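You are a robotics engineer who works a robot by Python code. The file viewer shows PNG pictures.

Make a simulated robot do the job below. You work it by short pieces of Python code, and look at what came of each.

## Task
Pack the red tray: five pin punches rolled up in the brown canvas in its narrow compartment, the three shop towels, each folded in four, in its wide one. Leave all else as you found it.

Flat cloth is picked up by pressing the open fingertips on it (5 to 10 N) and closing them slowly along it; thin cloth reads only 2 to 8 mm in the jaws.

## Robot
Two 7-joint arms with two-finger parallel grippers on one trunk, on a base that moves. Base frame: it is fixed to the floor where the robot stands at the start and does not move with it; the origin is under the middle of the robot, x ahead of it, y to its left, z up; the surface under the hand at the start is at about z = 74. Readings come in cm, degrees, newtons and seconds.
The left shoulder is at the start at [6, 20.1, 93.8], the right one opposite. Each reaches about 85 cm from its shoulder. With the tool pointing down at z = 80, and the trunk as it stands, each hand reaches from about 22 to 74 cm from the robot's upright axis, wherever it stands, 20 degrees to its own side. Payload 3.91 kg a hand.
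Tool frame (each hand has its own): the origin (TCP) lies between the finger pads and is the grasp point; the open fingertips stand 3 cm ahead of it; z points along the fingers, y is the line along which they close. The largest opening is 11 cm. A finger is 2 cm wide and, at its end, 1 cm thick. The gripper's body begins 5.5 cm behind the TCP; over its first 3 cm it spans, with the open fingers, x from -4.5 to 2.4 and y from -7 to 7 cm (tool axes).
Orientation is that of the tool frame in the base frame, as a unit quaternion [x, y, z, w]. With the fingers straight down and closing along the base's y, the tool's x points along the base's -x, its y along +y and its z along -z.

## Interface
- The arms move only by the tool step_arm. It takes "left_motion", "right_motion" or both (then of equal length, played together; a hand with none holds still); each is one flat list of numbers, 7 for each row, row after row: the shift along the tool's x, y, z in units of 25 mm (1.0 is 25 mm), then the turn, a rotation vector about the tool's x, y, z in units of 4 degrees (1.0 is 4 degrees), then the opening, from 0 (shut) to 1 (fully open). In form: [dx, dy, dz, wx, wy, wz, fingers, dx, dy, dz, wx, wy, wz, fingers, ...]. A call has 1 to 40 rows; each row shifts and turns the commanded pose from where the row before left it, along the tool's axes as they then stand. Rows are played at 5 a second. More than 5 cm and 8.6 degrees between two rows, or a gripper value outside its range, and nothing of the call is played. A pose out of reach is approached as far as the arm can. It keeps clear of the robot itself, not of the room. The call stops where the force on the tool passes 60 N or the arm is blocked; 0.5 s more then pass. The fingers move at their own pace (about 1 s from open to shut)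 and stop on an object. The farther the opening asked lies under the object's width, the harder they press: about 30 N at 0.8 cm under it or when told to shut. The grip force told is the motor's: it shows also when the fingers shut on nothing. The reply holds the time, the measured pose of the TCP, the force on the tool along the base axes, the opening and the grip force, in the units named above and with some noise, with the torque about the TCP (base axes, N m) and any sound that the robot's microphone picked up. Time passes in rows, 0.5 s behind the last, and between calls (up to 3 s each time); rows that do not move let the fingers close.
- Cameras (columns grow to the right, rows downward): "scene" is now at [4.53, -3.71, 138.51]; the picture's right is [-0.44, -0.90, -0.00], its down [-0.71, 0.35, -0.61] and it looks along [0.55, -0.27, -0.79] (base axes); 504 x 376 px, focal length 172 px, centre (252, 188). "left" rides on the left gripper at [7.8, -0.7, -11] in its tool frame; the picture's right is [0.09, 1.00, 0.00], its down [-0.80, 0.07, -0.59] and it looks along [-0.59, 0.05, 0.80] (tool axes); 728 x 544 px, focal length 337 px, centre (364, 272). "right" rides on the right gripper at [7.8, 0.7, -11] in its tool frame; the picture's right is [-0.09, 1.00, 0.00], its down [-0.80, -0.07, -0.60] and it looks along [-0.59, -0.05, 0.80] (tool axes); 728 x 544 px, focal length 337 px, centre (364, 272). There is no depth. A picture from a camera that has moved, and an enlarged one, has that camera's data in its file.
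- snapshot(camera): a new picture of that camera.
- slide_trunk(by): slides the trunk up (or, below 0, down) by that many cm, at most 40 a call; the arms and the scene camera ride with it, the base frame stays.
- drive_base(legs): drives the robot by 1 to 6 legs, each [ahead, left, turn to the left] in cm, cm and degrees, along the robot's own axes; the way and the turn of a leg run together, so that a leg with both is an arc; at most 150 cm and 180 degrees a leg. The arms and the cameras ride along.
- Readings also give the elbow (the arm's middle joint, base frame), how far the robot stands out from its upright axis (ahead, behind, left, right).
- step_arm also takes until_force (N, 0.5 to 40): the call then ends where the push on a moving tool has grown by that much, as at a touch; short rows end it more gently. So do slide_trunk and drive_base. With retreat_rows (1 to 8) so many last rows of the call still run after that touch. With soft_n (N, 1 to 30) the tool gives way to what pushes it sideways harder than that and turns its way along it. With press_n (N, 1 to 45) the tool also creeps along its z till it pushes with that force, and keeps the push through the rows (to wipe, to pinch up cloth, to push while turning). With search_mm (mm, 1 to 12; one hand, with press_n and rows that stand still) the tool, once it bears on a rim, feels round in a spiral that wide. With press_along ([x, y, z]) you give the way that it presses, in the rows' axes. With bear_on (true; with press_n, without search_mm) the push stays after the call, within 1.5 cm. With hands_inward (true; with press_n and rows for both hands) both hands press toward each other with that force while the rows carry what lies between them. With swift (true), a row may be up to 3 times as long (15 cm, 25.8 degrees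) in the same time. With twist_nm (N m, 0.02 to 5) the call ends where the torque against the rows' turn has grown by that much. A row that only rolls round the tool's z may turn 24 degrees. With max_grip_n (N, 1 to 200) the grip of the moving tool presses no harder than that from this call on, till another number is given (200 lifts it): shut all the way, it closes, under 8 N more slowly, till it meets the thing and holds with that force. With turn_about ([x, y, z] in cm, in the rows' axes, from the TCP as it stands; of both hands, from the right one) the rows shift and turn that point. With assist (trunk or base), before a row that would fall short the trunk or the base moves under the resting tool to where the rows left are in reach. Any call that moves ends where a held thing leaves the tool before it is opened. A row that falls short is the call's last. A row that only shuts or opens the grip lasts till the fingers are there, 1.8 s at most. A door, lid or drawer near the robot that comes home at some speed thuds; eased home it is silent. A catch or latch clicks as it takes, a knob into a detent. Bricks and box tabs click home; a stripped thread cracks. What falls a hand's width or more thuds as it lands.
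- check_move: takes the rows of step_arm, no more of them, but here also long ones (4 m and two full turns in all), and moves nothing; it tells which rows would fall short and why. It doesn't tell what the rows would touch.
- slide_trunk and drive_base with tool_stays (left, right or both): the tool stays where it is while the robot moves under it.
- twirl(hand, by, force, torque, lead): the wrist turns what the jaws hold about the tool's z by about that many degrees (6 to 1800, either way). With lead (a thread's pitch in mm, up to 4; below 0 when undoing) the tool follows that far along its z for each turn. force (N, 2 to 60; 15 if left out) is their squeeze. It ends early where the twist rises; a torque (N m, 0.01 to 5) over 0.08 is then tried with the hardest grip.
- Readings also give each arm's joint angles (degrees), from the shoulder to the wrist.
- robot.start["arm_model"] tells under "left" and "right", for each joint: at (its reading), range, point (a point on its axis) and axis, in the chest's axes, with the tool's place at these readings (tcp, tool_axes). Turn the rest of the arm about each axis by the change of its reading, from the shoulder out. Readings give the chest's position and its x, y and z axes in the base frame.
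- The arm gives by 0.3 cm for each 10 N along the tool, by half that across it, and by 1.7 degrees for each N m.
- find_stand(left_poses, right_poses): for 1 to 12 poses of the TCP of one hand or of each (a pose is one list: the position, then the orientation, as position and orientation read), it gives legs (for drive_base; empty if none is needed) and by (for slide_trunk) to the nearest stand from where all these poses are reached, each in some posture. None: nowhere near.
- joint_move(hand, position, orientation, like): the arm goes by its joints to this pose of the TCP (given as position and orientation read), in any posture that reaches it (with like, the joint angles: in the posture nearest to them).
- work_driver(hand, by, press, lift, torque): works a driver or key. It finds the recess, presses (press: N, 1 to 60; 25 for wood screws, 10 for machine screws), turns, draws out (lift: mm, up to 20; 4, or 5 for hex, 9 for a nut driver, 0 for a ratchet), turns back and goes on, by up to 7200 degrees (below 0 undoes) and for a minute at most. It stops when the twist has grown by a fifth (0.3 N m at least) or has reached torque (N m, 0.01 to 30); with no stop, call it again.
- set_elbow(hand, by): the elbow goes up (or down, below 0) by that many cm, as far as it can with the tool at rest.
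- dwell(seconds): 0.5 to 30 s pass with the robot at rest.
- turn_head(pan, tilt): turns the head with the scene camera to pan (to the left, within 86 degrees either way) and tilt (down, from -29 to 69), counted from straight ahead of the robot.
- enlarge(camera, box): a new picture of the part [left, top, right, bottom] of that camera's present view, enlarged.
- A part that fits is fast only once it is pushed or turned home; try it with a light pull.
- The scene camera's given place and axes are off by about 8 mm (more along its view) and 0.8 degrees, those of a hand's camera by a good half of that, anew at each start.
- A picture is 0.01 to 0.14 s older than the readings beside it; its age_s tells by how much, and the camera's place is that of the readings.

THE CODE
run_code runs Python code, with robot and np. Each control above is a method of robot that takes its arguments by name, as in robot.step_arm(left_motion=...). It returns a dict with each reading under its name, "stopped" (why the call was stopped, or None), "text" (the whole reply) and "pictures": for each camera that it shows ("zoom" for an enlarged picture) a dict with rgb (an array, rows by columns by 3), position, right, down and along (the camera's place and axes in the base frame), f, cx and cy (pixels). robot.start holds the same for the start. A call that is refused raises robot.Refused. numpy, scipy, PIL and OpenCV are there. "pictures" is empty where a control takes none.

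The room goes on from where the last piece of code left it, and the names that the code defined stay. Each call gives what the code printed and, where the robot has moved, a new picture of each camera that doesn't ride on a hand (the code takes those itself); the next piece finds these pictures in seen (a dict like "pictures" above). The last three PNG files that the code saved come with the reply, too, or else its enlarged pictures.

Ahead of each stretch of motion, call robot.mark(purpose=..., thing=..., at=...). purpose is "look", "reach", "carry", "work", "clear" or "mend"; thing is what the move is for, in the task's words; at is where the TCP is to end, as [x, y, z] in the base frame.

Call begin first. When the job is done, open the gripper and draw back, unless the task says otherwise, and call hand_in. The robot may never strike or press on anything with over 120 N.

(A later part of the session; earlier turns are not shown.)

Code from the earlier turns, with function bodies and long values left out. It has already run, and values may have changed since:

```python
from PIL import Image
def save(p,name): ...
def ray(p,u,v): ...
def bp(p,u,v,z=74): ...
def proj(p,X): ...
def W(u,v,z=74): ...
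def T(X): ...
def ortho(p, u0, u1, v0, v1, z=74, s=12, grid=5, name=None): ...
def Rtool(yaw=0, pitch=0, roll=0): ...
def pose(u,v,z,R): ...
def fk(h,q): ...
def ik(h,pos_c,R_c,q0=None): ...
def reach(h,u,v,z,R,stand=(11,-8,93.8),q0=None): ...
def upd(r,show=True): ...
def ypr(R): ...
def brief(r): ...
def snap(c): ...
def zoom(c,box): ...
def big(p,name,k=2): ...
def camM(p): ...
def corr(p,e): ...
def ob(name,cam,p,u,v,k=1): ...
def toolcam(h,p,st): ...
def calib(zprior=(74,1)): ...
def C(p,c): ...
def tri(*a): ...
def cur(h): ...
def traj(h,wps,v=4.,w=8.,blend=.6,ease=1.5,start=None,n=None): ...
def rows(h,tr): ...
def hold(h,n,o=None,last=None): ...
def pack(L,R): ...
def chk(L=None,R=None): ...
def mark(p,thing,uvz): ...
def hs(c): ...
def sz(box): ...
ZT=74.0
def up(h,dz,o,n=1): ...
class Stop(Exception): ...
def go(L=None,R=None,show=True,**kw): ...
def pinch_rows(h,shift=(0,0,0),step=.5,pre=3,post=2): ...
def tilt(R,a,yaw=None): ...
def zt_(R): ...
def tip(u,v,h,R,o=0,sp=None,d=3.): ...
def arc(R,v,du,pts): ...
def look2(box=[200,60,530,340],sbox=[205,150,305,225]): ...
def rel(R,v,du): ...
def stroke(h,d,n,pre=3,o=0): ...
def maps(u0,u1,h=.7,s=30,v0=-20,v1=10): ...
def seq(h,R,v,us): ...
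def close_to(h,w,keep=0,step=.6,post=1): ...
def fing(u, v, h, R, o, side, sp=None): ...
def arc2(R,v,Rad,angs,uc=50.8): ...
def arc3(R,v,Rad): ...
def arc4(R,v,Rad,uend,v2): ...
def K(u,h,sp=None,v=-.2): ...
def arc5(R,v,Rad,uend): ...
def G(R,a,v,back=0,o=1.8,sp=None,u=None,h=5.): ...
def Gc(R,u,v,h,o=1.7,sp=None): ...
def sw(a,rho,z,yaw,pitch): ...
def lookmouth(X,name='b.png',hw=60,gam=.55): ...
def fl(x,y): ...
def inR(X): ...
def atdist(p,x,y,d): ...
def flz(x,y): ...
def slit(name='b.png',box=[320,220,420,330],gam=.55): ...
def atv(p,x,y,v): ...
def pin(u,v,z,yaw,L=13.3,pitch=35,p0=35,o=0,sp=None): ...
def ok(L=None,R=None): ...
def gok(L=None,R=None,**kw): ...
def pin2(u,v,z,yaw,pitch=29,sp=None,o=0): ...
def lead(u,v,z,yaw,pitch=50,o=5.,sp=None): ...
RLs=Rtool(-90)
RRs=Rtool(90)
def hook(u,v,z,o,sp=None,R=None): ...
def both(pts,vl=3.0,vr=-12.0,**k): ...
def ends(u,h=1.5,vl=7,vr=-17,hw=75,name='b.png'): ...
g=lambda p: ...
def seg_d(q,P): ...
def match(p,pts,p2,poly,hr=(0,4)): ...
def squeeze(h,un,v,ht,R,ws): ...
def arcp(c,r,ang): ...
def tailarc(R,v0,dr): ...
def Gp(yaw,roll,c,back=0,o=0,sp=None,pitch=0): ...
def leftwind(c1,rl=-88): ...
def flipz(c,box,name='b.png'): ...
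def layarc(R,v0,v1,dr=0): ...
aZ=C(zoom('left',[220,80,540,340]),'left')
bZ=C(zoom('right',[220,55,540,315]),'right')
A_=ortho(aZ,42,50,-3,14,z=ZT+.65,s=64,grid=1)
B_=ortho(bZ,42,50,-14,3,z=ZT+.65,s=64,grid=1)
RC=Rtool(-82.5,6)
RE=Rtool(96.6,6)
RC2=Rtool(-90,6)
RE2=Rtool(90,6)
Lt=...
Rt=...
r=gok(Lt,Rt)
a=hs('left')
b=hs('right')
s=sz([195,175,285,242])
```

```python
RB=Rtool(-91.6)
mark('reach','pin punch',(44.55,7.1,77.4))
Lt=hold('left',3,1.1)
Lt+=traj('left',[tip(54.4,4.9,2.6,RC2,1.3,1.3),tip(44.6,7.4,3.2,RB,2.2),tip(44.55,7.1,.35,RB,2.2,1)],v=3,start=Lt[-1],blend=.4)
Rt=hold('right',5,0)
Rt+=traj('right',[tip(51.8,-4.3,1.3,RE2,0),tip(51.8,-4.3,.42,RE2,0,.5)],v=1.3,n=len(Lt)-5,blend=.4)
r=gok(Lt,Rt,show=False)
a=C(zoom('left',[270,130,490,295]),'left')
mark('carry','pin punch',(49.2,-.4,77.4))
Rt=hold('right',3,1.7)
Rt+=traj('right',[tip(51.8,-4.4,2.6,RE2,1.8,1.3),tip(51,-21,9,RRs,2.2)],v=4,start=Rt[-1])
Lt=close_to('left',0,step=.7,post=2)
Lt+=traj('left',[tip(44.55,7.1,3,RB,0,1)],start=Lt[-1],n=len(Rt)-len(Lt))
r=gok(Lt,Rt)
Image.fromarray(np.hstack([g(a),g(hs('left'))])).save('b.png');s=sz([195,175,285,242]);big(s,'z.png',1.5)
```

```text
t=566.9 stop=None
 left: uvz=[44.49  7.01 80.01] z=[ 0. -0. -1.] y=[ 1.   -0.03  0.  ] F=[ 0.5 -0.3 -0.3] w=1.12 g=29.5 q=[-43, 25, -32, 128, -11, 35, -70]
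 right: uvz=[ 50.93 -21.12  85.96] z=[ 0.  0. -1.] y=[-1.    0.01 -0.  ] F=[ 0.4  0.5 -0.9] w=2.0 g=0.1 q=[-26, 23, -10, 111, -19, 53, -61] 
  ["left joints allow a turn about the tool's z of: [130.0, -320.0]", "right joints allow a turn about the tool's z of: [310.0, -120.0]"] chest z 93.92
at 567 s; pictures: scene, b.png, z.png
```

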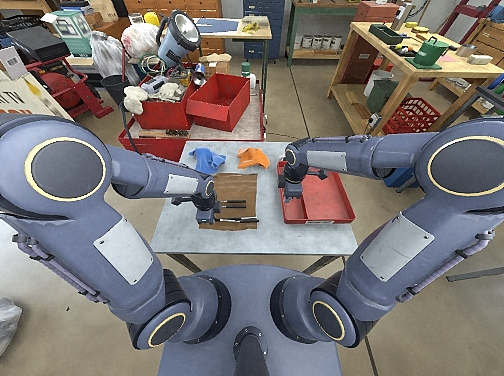

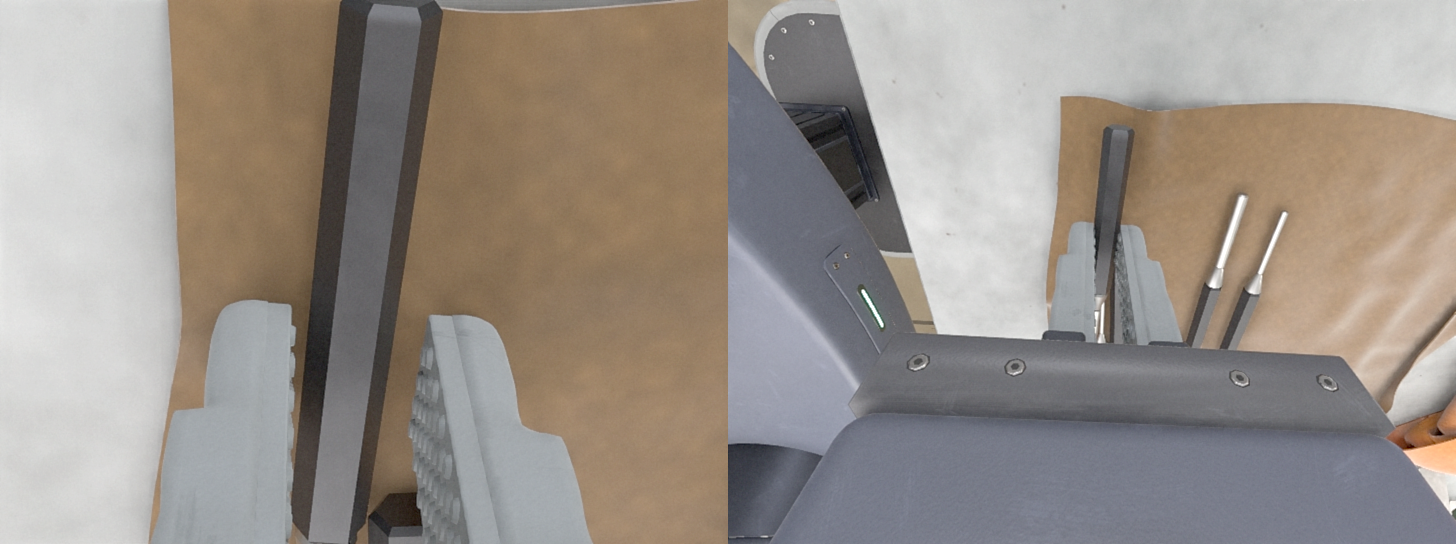

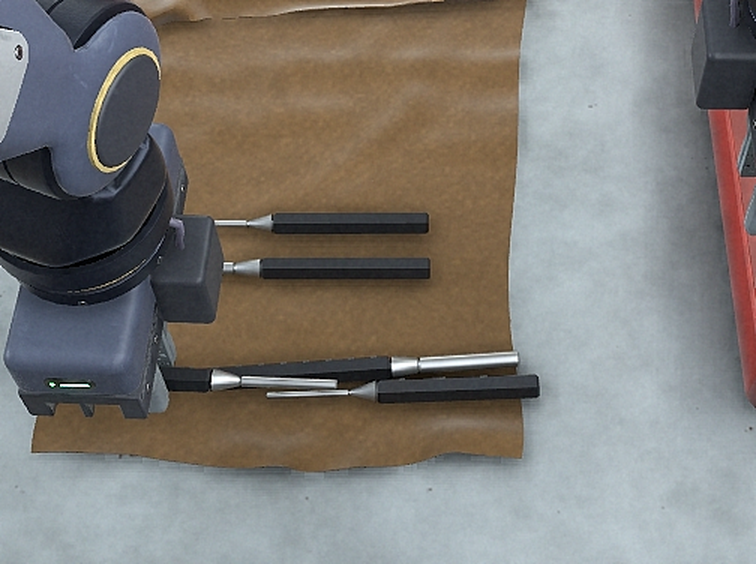

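```python
Lt=traj('left',[tip(46,5,3.4,Rtool(-45),0),tip(47.3,3,3.4,Rtool(0),0),tip(48.4,1,3.2,Rtool(45),0),tip(49.2,-.4,2.6,Rtool(90),0),tip(49.2,-.4,.4,Rtool(90),0,.8)],v=3,w=8,blend=.4)
r=gok(Lt,None,show=False)
a=hs('left')
mark('reach','pin punch',(45.8,3.3,77.4))
RA=Rtool(95.1)
Lt=hold('left',3,1.7)
Lt+=traj('left',[tip(49.2,-.4,2.2,Rtool(90),1.8,1.2),tip(45.8,3.3,2.4,RA,1.9,2),tip(45.8,3.3,1.6,RA,1.9,1)],start=Lt[-1],blend=.35)
r=gok(Lt,None)
b=hs('left');Image.fromarray(np.hstack([g(a),g(b)])).save('b.png');ortho(b,42,56,-11,11,z=ZT+.8,s=44,grid=1,name='a.png')
```

```text
t=575.5 stop=None
 left: uvz=[45.8   3.26 78.57] z=[-0. -0. -1.] y=[-1.  -0.1  0. ] F=[ 0.8 -0.1  0.6] w=1.72 g=0.0 q=[-72, 56, -70, 124, 47, 46, 70]
 right: uvz=[ 50.94 -21.12  85.94] z=[ 0.  0. -1.] y=[-1.  0. -0.] F=[ 0.5  0.2 -1.1] w=2.0 g=0.0 q=[-26, 23, -10, 111, -19, 53, -61] 
  ["left joints allow a turn about the tool's z of: [340.0, -120.0]"] chest z 93.82
at 576 s; pictures: scene, b.png, a.png
```

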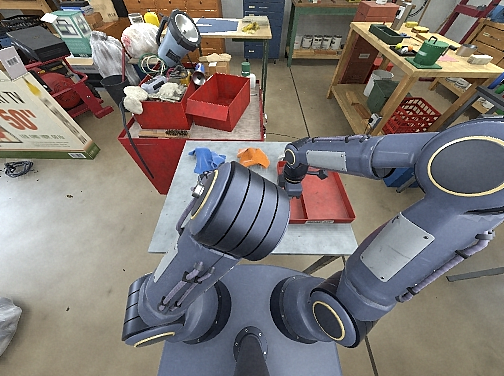

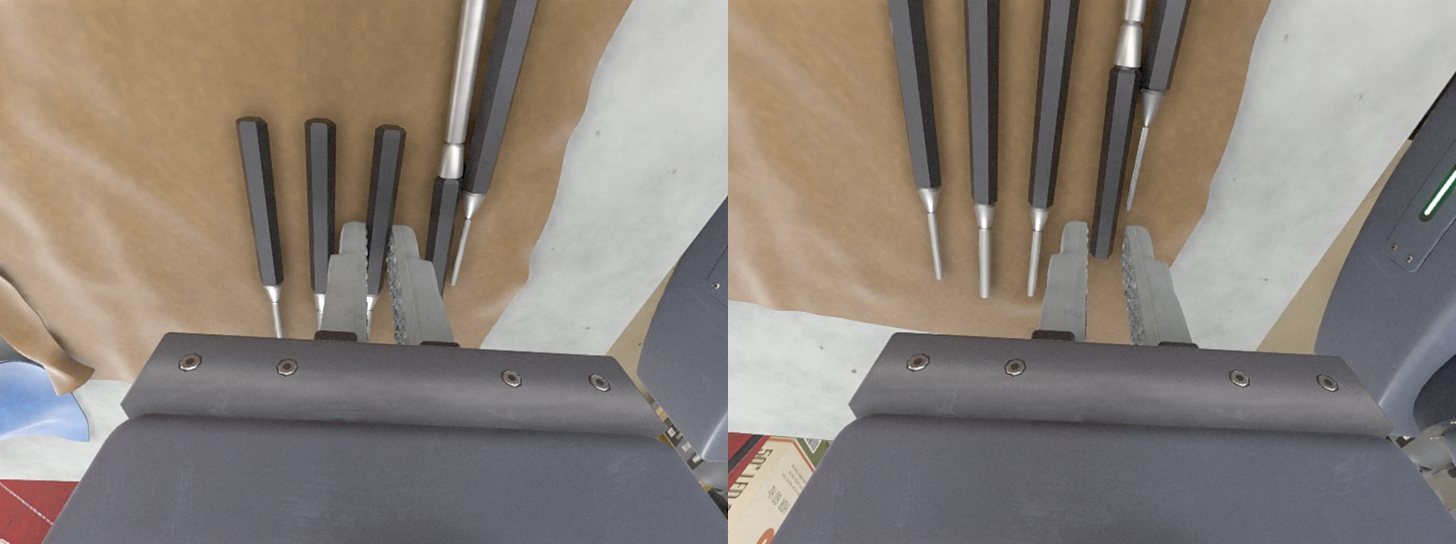

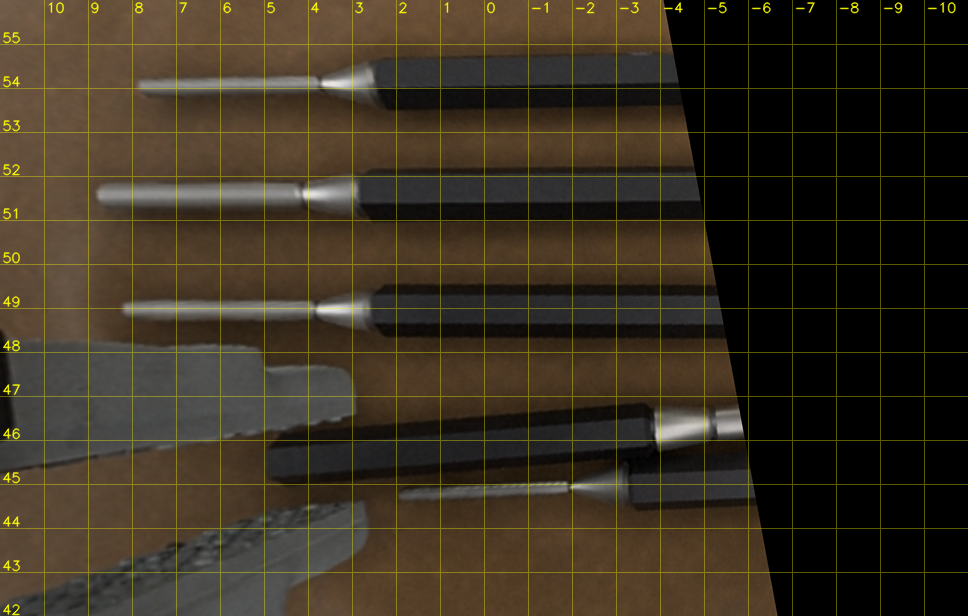

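```python
r=go(traj('left',[tip(45.85,3.35,.35,RA,1.9)],v=.6,ease=1),None,until_force=6,show=False);assert not r['stopped']
mark('carry','pin punch',(53.1,-4.2,78.4))
r=go(close_to('left',0,step=.65,post=2),None,show=False);print(r['left_gripper_width'],r['left_gripper_force'] if 'left_gripper_force' in r else '')
Lt=traj('left',[tip(45.9,3.3,3.2,RA,0,1),tip(48,1.5,4,Rtool(48),0),tip(50.5,-.5,4,Rtool(0),0),tip(52,-2.5,3.8,Rtool(-45),0),tip(53.1,-4.2,3,Rtool(-90),0),tip(53.1,-4.2,1.9,Rtool(-90),0,.8)],v=3,w=8,blend=.4)
r=gok(Lt,None)
a=hs('left');Image.fromarray(g(a)).save('b.png');s=sz([195,175,285,242]);big(s,'z.png',1.5)
```

```text
1.16 
t=584.3 stop=None
 left: uvz=[53.09 -4.17 78.89] z=[ 0. -0. -1.] y=[ 1. -0.  0.] F=[ 1.1 -0.5 -0.1] w=1.16 g=19.5 q=[-43, 44, -23, 104, -4, 43, -62]
 right: uvz=[ 50.93 -21.1   85.94] z=[ 0.  0. -1.] y=[-1.  0. -0.] F=[ 0.7  0.2 -1.1] w=2.0 g=0.1 q=[-26, 23, -10, 111, -19, 53, -61] 
  ["left joints allow a turn about the tool's z of: [150.0, -290.0]"] chest z 93.82
at 584 s; pictures: scene, b.png, z.png
```

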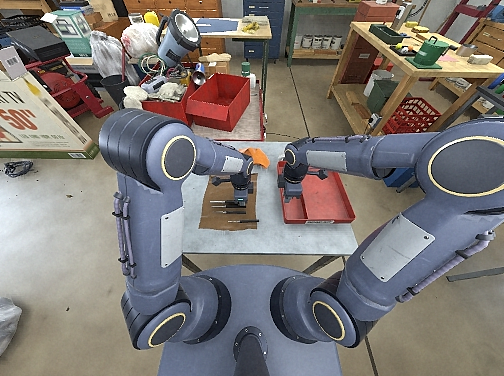

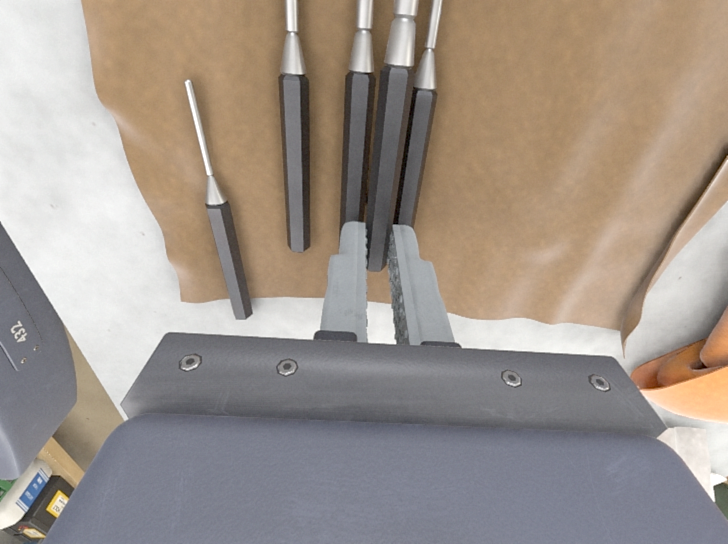

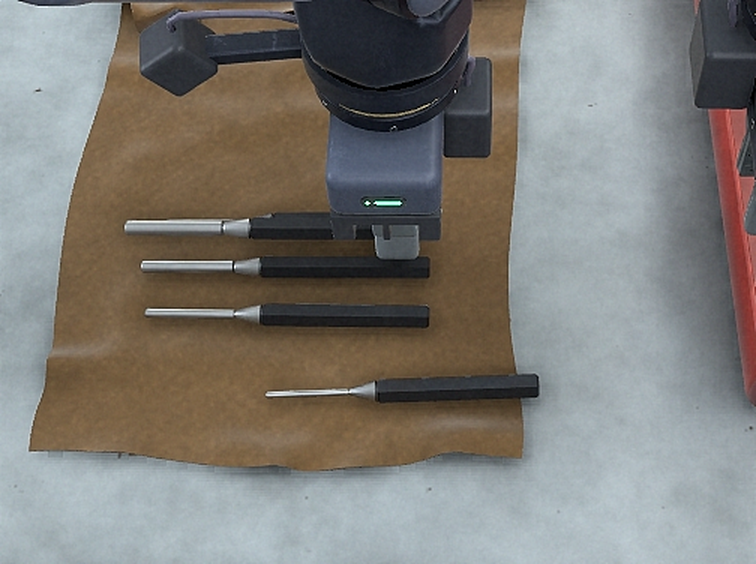

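```python
r=go(traj('left',[tip(53.05,-4.25,1.25,RLs,0)],v=.25,ease=0),None,until_force=3,show=False);print(cur('left')[0])
r=go(hold('left',3,1.8),None,show=False)
RD=Rtool(91.3)
mark('reach','pin punch',(45.15,-6.4,77.5))
Lt=traj('left',[tip(53.05,-4.0,3.6,RLs,1.9,1.5),tip(50.5,11,6,RLs,2.7)],v=3.5)
Rt=traj('right',[tip(49,-17,7,RRs,2.2),tip(45.15,-6.8,3.0,RD,2.1),tip(45.15,-6.4,.5,RD,2.1,1)],v=3,n=len(Lt)+5)
r=gok(Lt,Rt,show=False)
a=hs('left');b=hs('right');Image.fromarray(np.hstack([g(a),g(b)])).save('b.png');s=sz([195,175,285,242]);big(s,'z.png',1.5)
ortho(a,42,58,-11,13,z=ZT+.75,s=40,grid=1,name='a.png')
```

```text
[53.08073093 -4.28584924 78.31      ]
at 589 s; pictures: scene, b.png, z.png, a.png
```

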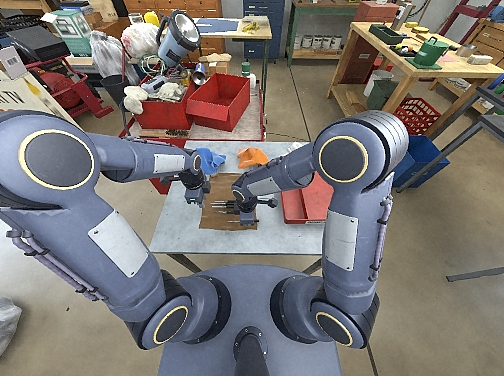

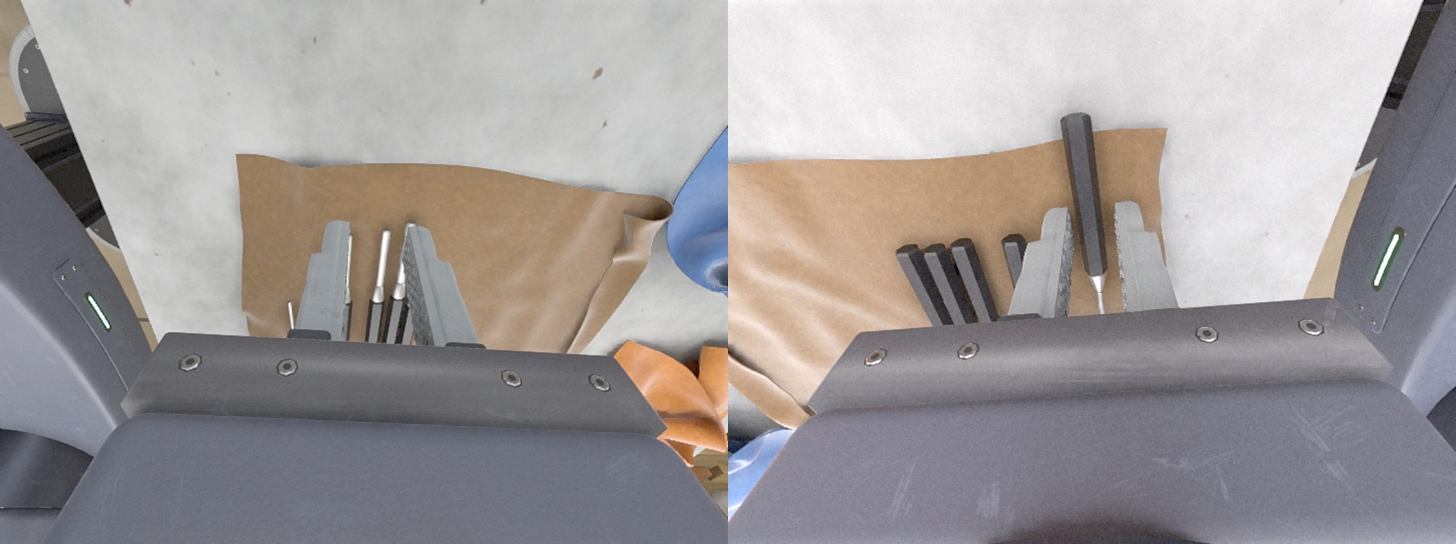

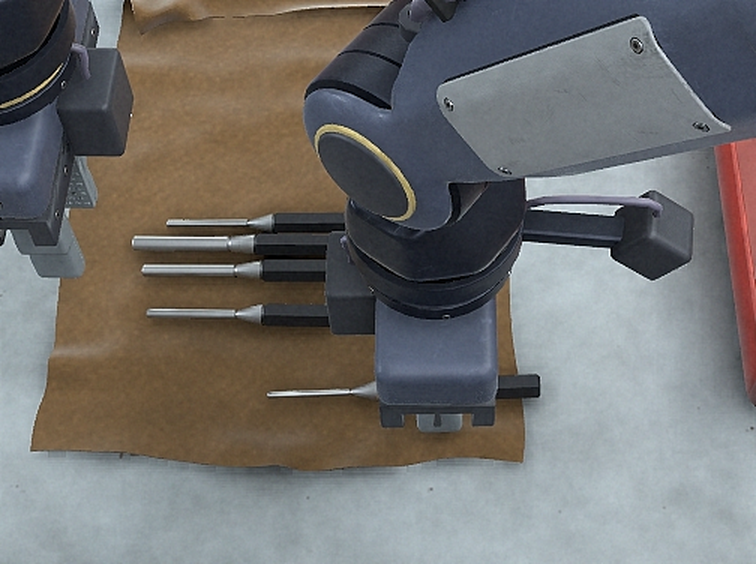

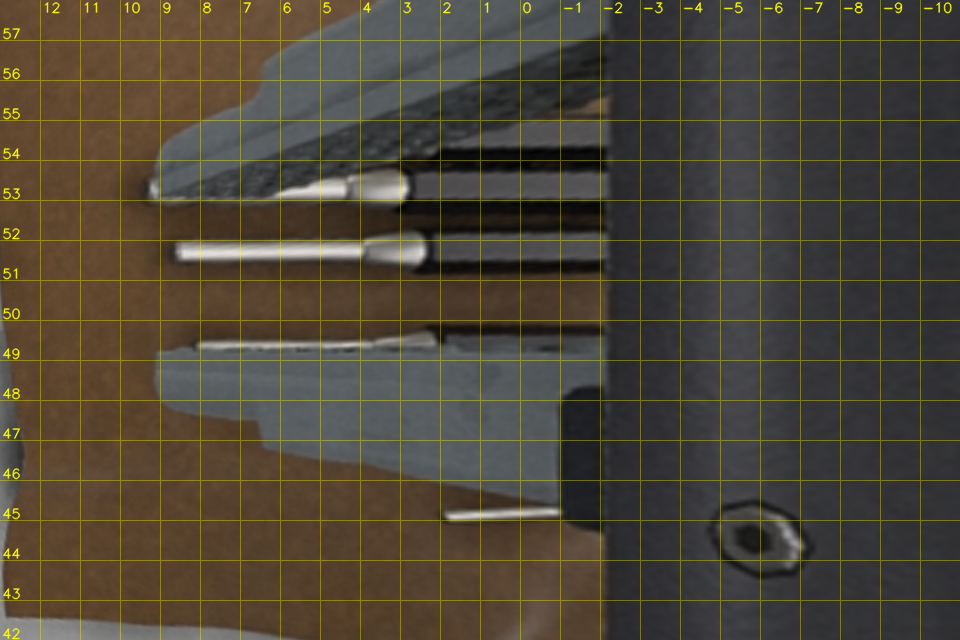

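```python
mark('carry','pin punch',(50.5,-.9,78.3))
r=go(None,close_to('right',0,step=.7,post=2),show=False);print(r['right_gripper_width'])
Rt=traj('right',[tip(45.3,-6.3,2.4,RD,0,1),tip(50.45,-.95,2.6,RRs,0),tip(50.45,-.95,1.7,RRs,0,.6)],v=2,blend=.35)
r=gok(None,Rt,show=False)
b0=hs('right')
r=go(None,traj('right',[tip(50.45,-.95,1.2,RRs,0)],v=.2,ease=0),until_force=3,show=False);print(cur('right')[0])
Rt=hold('right',3,1.8)
Rt+=traj('right',[tip(50.6,-.95,2.3,RRs,2.2,1),tip(51.9,-1.0,2.5,RRs,7.6)],start=Rt[-1],blend=.3)
r=gok(None,Rt)
a=hs('left');b=hs('right');Image.fromarray(np.hstack([g(b0),g(b)])).save('b.png');Image.fromarray(g(C(zoom('left',[280,180,500,345]),'left'))).save('a.png')
```

```text
1.12
[50.43351062 -0.92709581 78.23      ]
t=596.7 stop=None
 left: uvz=[50.45 11.08 83.  ] z=[ 0.01  0.   -1.  ] y=[ 1.   -0.    0.01] F=[0.9 0.3 0.8] w=2.64 g=0.1 q=[-33, 24, -30, 115, -12, 45, -77]
 right: uvz=[51.93 -1.06 79.51] z=[-0. -0. -1.] y=[-1.   -0.01  0.  ] F=[ 0.5 -0.1 -1.1] w=7.6 g=0.0 q=[-40, 50, -3, 94, -17, 50, -40] 
  ["right joints allow a turn about the tool's z of: [260.0, -160.0]"] chest z 93.86
at 597 s; pictures: scene, b.png, a.png
```

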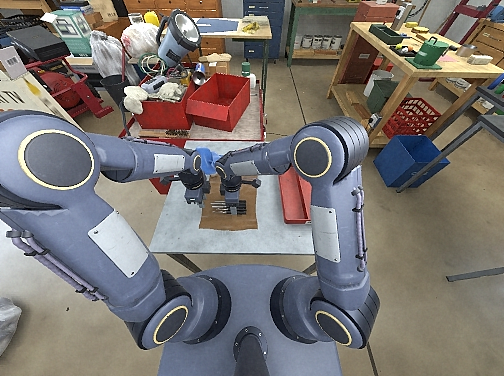

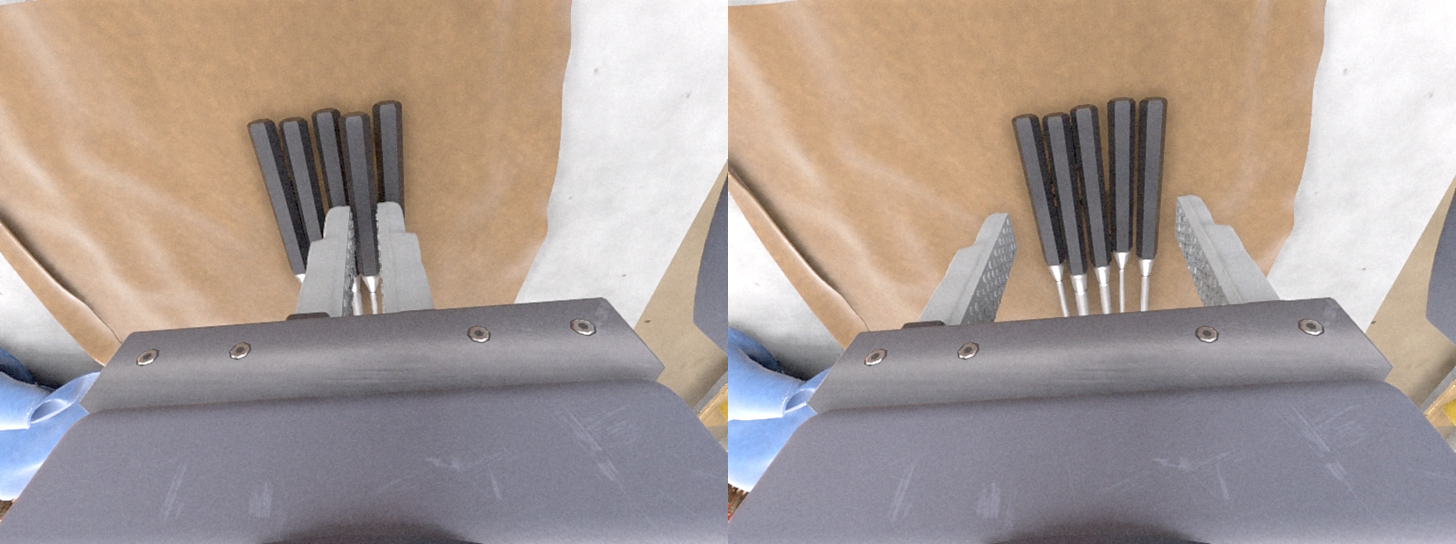

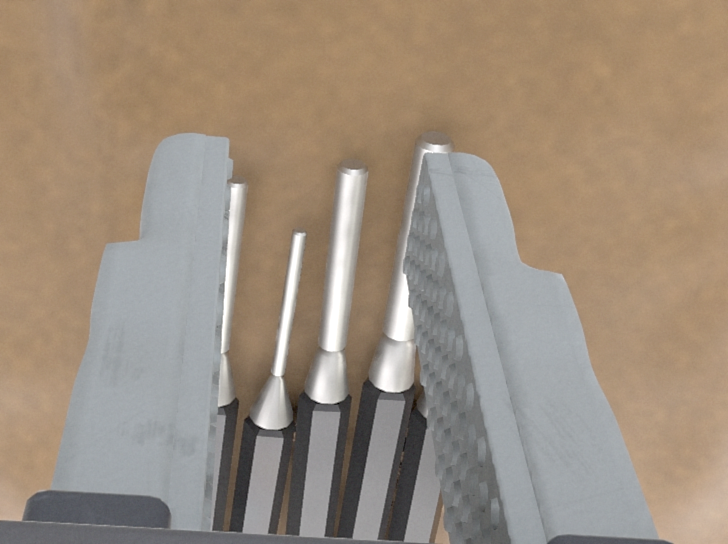

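```python
mark('work','pin punches',(50.3,-1.2,77.3))
r=go(None,traj('right',[tip(51.95,-1.2,.33,RRs,7.6)],v=.7,ease=1),until_force=6,show=False);assert not r['stopped']
Rt=[tip(un+w/2,-1.2,.33,RRs,w) for un,w in[(48.4,7.0),(48.55,6.4),(48.6,5.9),(48.6,5.4),(48.6,4.9),(48.6,4.4),(48.6,4.0),(48.6,3.6),(48.6,3.25),(48.6,3.25),(48.6,3.25)]]
r=gok(None,Rt,max_grip_n=22)
Image.fromarray(np.hstack([g(C(zoom('left',[280,180,500,345]),'left')),g(C(zoom('right',[230,40,490,235]),'right'))])).save('b.png')
```

```text
t=600.8 stop=None
 left: uvz=[50.45 11.08 83.  ] z=[ 0.01  0.   -1.  ] y=[ 1.   -0.    0.01] F=[ 1.2 -0.   0.8] w=2.64 g=0.1 q=[-33, 24, -30, 115, -12, 45, -77]
 right: uvz=[50.25 -1.17 77.61] z=[ 0.    0.01 -1.  ] y=[-1.   -0.01 -0.  ] F=[2.8 0.2 5.8] w=4.2 g=20.5 q=[-42, 51, -4, 98, -17, 45, -38] 
  ["right joints allow a turn about the tool's z of: [260.0, -160.0]"] chest z 93.84
at 601 s; pictures: scene, b.png
```

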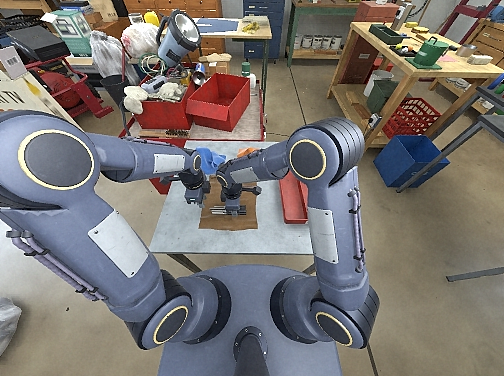

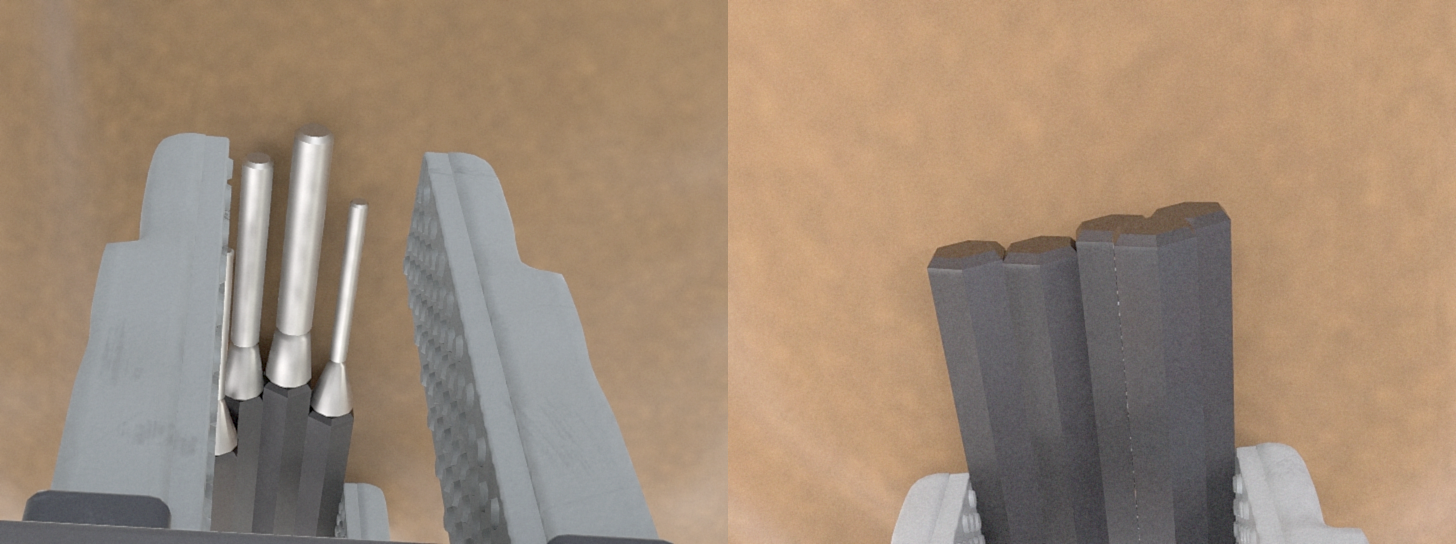

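```python
p,R=cur('right')
r=go(None,[(p+[0,0,0],R,w) for w in(4.5,4.9,5.3,5.3)])
Image.fromarray(np.hstack([g(C(zoom('left',[280,180,500,345]),'left')),g(C(zoom('right',[230,40,490,235]),'right'))])).save('b.png')
```

```text
t=604.9 stop=None
 left: uvz=[50.45 11.08 83.01] z=[ 0.01  0.   -1.  ] y=[ 1.   -0.    0.01] F=[1.  0.2 0.6] w=2.64 g=0.1 q=[-33, 24, -30, 115, -12, 45, -77]
 right: uvz=[50.3  -1.16 77.59] z=[-0.  0. -1.] y=[-1.   -0.01  0.  ] F=[ 0.6  0.2 -0.8] w=5.32 g=0.0 q=[-42, 51, -4, 98, -17, 46, -38] 
  ["right joints allow a turn about the tool's z of: [260.0, -160.0]"] chest z 93.83
at 605 s; pictures: scene, b.png
```

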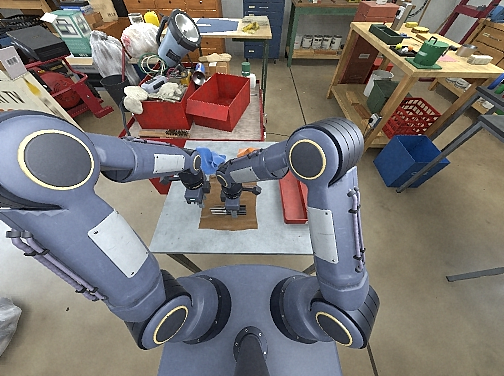

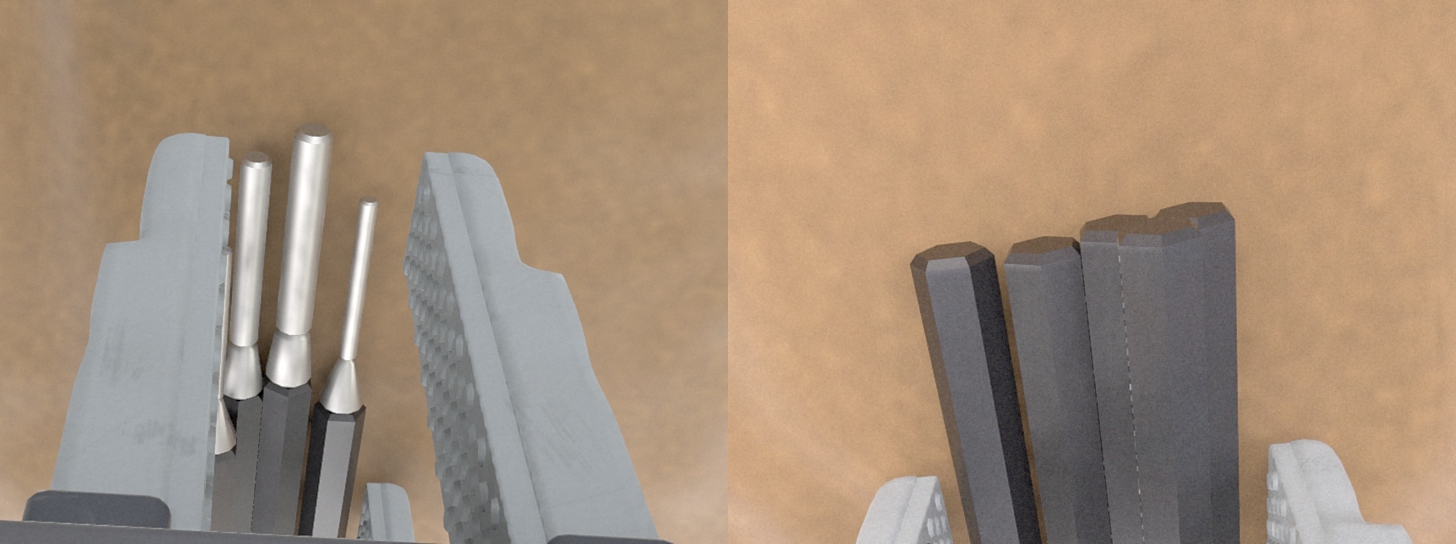

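```python
mark('work','pin punches',(51.7,-1.2,77.4))
Rt=[tip(50.35,-1.2,.4,RRs,w) for w in(4.8,4.3,3.9,3.9)]
Rt+=traj('right',[tip(51.75,-1.2,.45,RRs,3.9)],v=.5,start=Rt[-1],ease=1)
Rt+=[tip(51.75,-1.2,.42,RRs,w) for w in(4.4,4.8,5.2,5.2)]
r=gok(None,Rt,show=False)
mark('reach','brown canvas',(43.3,-5,77.3))
Rt=traj('right',[tip(51.75,-1.2,3.4,RRs,5.3,1.2),tip(43.6,-5,3.6,RRs,2.5)],v=3)
Lt=traj('left',[tip(47,11.5,6,RLs,2.5),tip(43.6,7.6,3.6,RLs,2.5)],n=len(Rt))
r=gok(Lt,Rt)
a=hs('left');b=hs('right');A_=ortho(a,38,56,0,14,z=ZT+.15,s=36,grid=1);B_=ortho(b,38,56,-12,2,z=ZT+.15,s=36,grid=1);Image.fromarray(np.hstack([A_,B_])).save('a.png')
Image.fromarray(np.hstack([g(a),g(b)])).save('b.png')
```

```text
t=615.0 stop=None
 left: uvz=[43.53  7.59 80.64] z=[-0.   -0.01 -1.  ] y=[ 1. -0. -0.] F=[ 0.6 -0.3  0.5] w=2.64 g=0.0 q=[-40, 22, -29, 129, -15, 37, -66]
 right: uvz=[43.6  -5.05 80.57] z=[ 0.01  0.   -1.  ] y=[-1.    0.01 -0.01] F=[ 0.6  0.4 -1. ] w=2.44 g=0.0 q=[-46, 38, -5, 114, -18, 42, -33] 
  ["left joints allow a turn about the tool's z of: [120.0, -160.0]", "right joints allow a turn about the tool's z of: [270.0, -180.0]"] chest z 93.83
at 615 s; pictures: scene, a.png, b.png
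```

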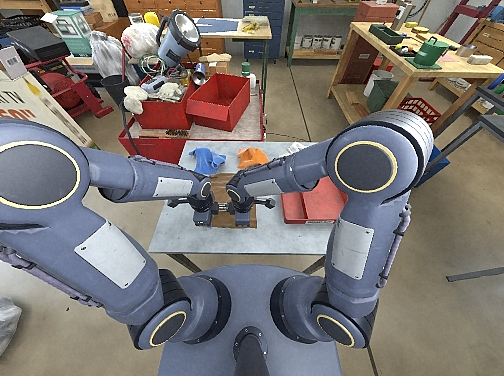

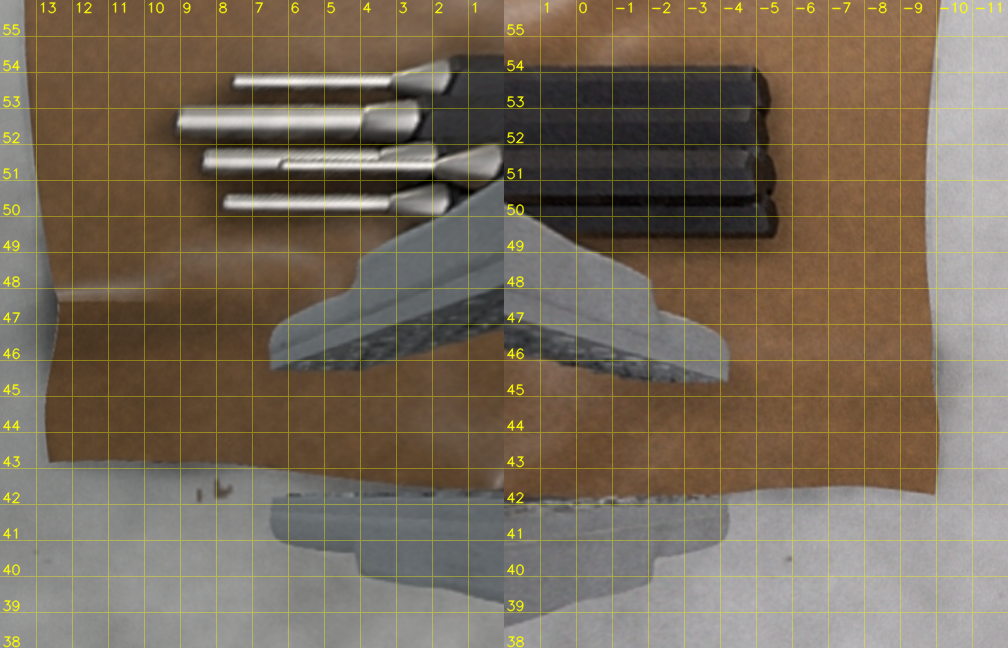

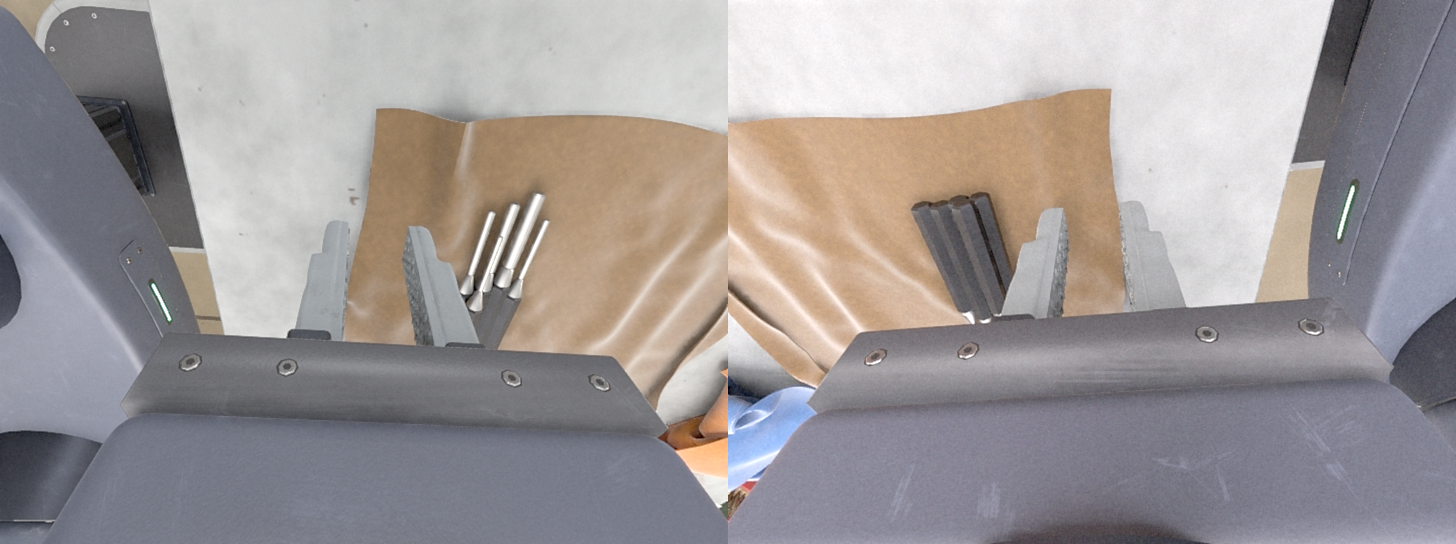

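```python
Lt=traj('left',[tip(44.45,7.6,0.3,RLs,2.2)],v=1.3);Rt=traj('right',[tip(43.85,-5.0,0.3,RRs,2.2)],n=len(Lt))
r=gok(Lt,Rt,show=False)
mark('work','brown canvas',(45.4,7.6,77.1))
r=go(pinch_rows('left',(.9,0,0),step=.55,pre=2),pinch_rows('right',(.9,0,0),step=.55,pre=2),press_n=6,max_grip_n=200)
a=C(zoom('left',[240,120,500,315]),'left');b=C(zoom('right',[240,120,500,315]),'right');Image.fromarray(np.hstack([g(a),g(b)])).save('a.png')
assert .08<r['left_gripper_width']<.6 and .08<r['right_gripper_width']<.6
def flaparc(R,v,u0): return [tip(u0+.3,v,1.5,R,0),tip(47.6,v,3.4,tilt(R,-6,0),0),tip(50,v,4.0,tilt(R,-15,0),0),tip(52.2,v,3.1,tilt(R,-25,0),0)]
Lt=traj('left',flaparc(RLs,7.6,45.4),v=1.2,w=5);Rt=traj('right',flaparc(RRs,-5,44.8),n=len(Lt))
mark('work','brown canvas',Lt[-1][0])
r=gok(Lt,Rt)
a=C(zoom('left',[220,60,540,300]),'left');b=C(zoom('right',[220,60,540,300]),'right');Image.fromarray(np.hstack([g(a),g(b)])).save('b.png');s=sz([195,175,285,242]);big(s,'z.png',1.5)
```

```text
t=618.4 stop=None
 left: uvz=[45.36  7.55 77.12] z=[-0. -0. -1.] y=[ 1. -0. -0.] F=[-0.7  0.4  6.1] w=0.2 g=11.4 q=[-34, 30, -27, 127, -13, 30, -68]
 right: uvz=[44.68 -4.99 77.11] z=[-0.  0. -1.] y=[-1. -0.  0.] F=[-1.   0.3  6.2] w=0.8 g=7.4 q=[-43, 44, -5, 112, -19, 38, -34] 
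  ["left joints allow a turn about the tool's z of: [140.0, -150.0]", "right joints allow a turn about the tool's z of: [160.0, -170.0]"] chest z 93.84
Traceback (most recent call last):
  File "code235", line 6, in <module>
    assert .08<r['left_gripper_width']<.6 and .08<r['right_gripper_width']<.6
           ^^^^^^^^^^^^^^^^^^^^^^^^^^^^^^^^^^^^^^^^^^^^^^^^^^^^^^^^^^^^^^^^^^
AssertionError
at 618 s; pictures: scene, a.png
```

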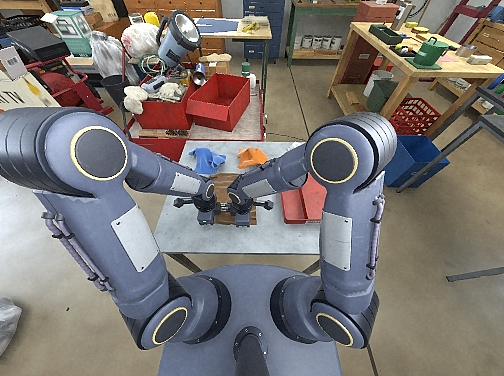

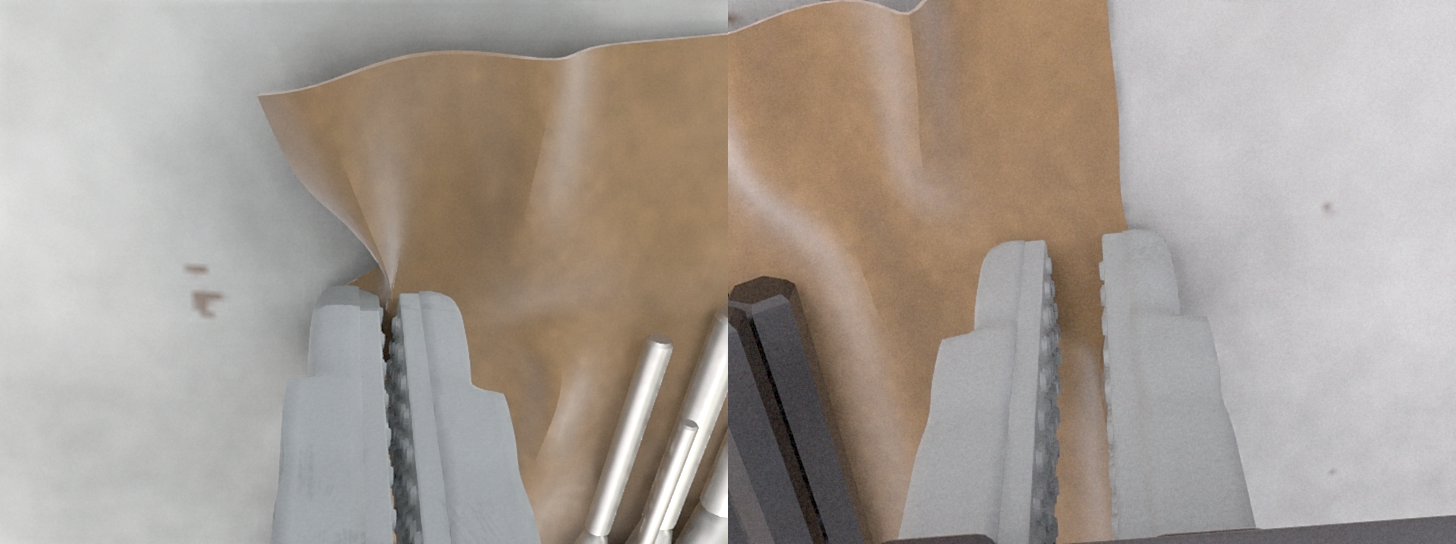

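```python
Rt=[tip(44.75,-5,.6,RRs,.9),tip(45.2,-5,.9,RRs,2.0),tip(45.6,-5,.9,RRs,2.8),tip(45.65,-5,.55,RRs,2.8),tip(45.65,-5,.4,RRs,2.8)]
r=gok(None,Rt,show=False)
b0=C(zoom('right',[240,120,500,315]),'right')
r=go(None,pinch_rows('right',(.2,0,0),step=.6,pre=2),press_n=7,max_grip_n=200)
b=C(zoom('right',[240,120,500,315]),'right');Image.fromarray(np.hstack([g(b0),g(b)])).save('a.png')
```

```text
t=627.9 stop=None
 left: uvz=[45.38  7.55 77.12] z=[-0. -0. -1.] y=[ 1. -0. -0.] F=[-0.2  0.6  5.9] w=0.2 g=11.9 q=[-34, 30, -27, 127, -13, 30, -68]
 right: uvz=[45.87 -5.   77.11] z=[-0.  0. -1.] y=[-1. -0.  0.] F=[0.1 0.3 8.4] w=0.56 g=3.5 q=[-42, 45, -5, 110, -19, 39, -35] 
  ["right joints allow a turn about the tool's z of: [160.0, -170.0]"] chest z 93.84
at 628 s; pictures: scene, a.png
```

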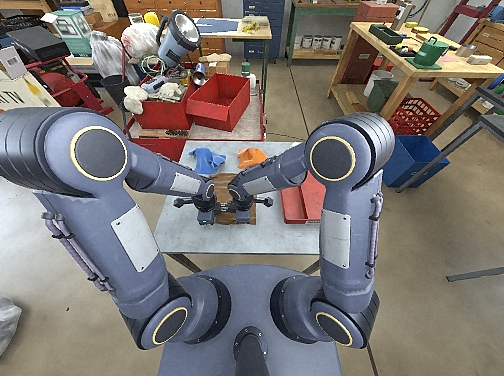

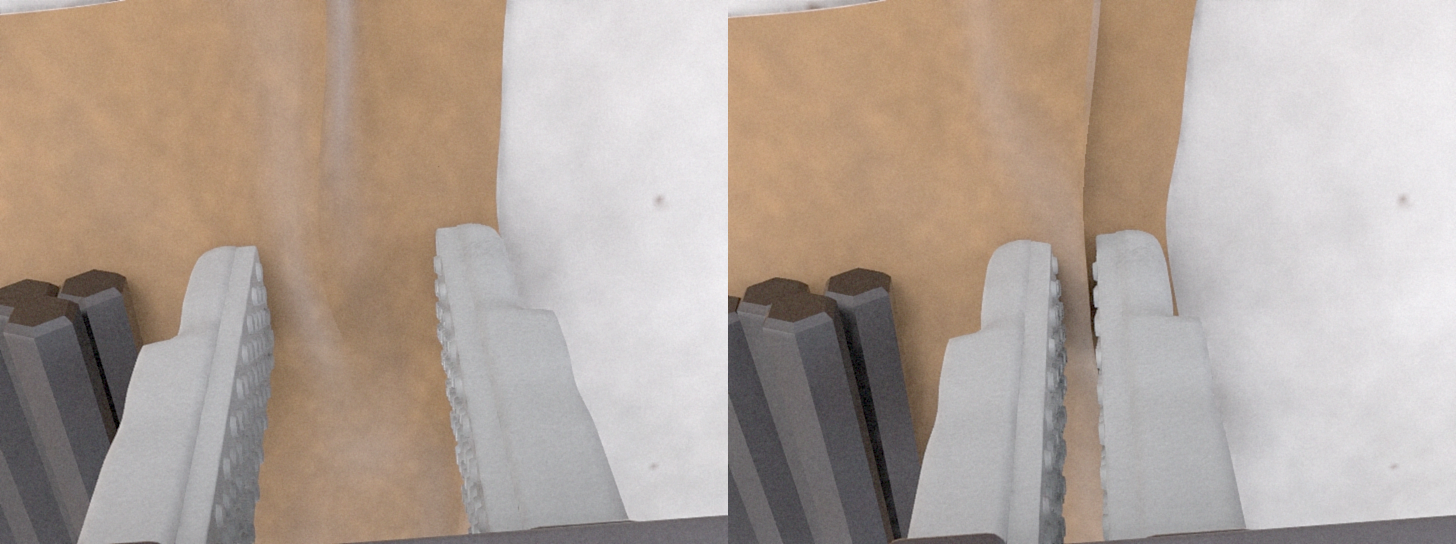

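```python
r=go(None,[tip(45.87,-5,.4,RRs,0)]*3)
print([ (k_,r[k_]) for k_ in r if 'grip' in k_])
if r['right_gripper_width']>.35:
    p,R=cur('right');r=go(None,[(p,R,1.2),(p,R,1.2),(p,R,0),(p,R,0),(p,R,0)])
b=C(zoom('right',[240,120,500,315]),'right');Image.fromarray(g(b)).save('a.png')
```

```text
t=628.8 stop=None
 left: uvz=[45.39  7.55 77.12] z=[-0. -0. -1.] y=[ 1. -0. -0.] F=[-0.3  0.4  5.3] w=0.2 g=11.5 q=[-34, 30, -27, 127, -13, 30, -68]
 right: uvz=[45.86 -5.03 77.14] z=[ 0.   -0.01 -1.  ] y=[-1.    0.01 -0.  ] F=[1.5 0.6 0.3] w=0.16 g=30.4 q=[-43, 45, -5, 111, -20, 39, -34] 
  ["right joints allow a turn about the tool's z of: [150.0, -170.0]"] chest z 93.84
[('left_gripper_width', 0.2), ('left_grip_force', 11.5), ('right_gripper_width', 0.16), ('right_grip_force', 30.4)]
at 629 s; pictures: scene, a.png
```

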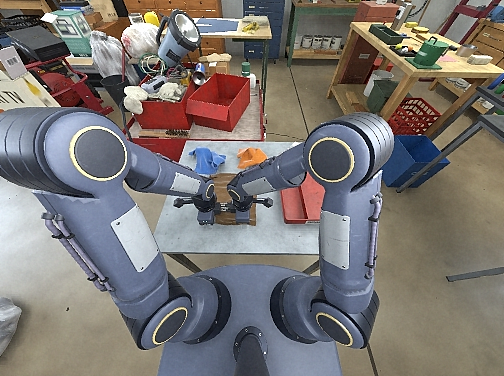

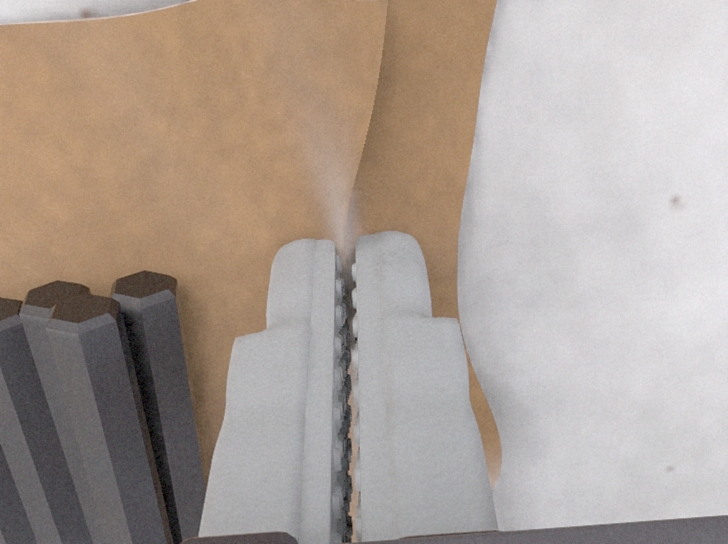

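```python
def flaparc(R,v,u0,ue): return [tip(u0+.3,v,1.5,R,0),tip(47.7,v,3.2,tilt(R,-6,0),0),tip(49.8,v,3.7,tilt(R,-15,0),0),tip(ue,v,3.0,tilt(R,-27,0),0)]
Lt=traj('left',flaparc(RLs,7.6,45.4,52.2),v=1.2,w=5);Rt=traj('right',flaparc(RRs,-5,45.9,51.6),n=len(Lt))
mark('work','brown canvas',Lt[-1][0])
r=gok(Lt,Rt)
a=C(zoom('left',[220,60,540,300]),'left');b=C(zoom('right',[220,60,540,300]),'right');Image.fromarray(np.hstack([g(a),g(b)])).save('b.png');s=sz([195,175,285,242]);big(s,'z.png',1.5)
```

```text
t=631.1 stop=None
 left: uvz=[53.56  7.65 79.51] z=[-0.45  0.   -0.89] y=[ 0.89  0.   -0.45] F=[0.8 0.1 0.8] w=0.16 g=11.6 q=[-21, 46, -20, 89, -2, 75, -81]
 right: uvz=[52.96 -4.94 79.61] z=[-0.45  0.   -0.89] y=[-0.89 -0.01  0.45] F=[ 0.1  0.2 -1. ] w=0.16 g=30.3 q=[-25, 58, 4, 77, -6, 78, -55] 
  ["left joints allow a turn about the tool's z of: [140.0, -150.0]", "right joints allow a turn about the tool's z of: [160.0, -150.0]"] chest z 93.84
at 631 s; pictures: scene, b.png, z.png
```

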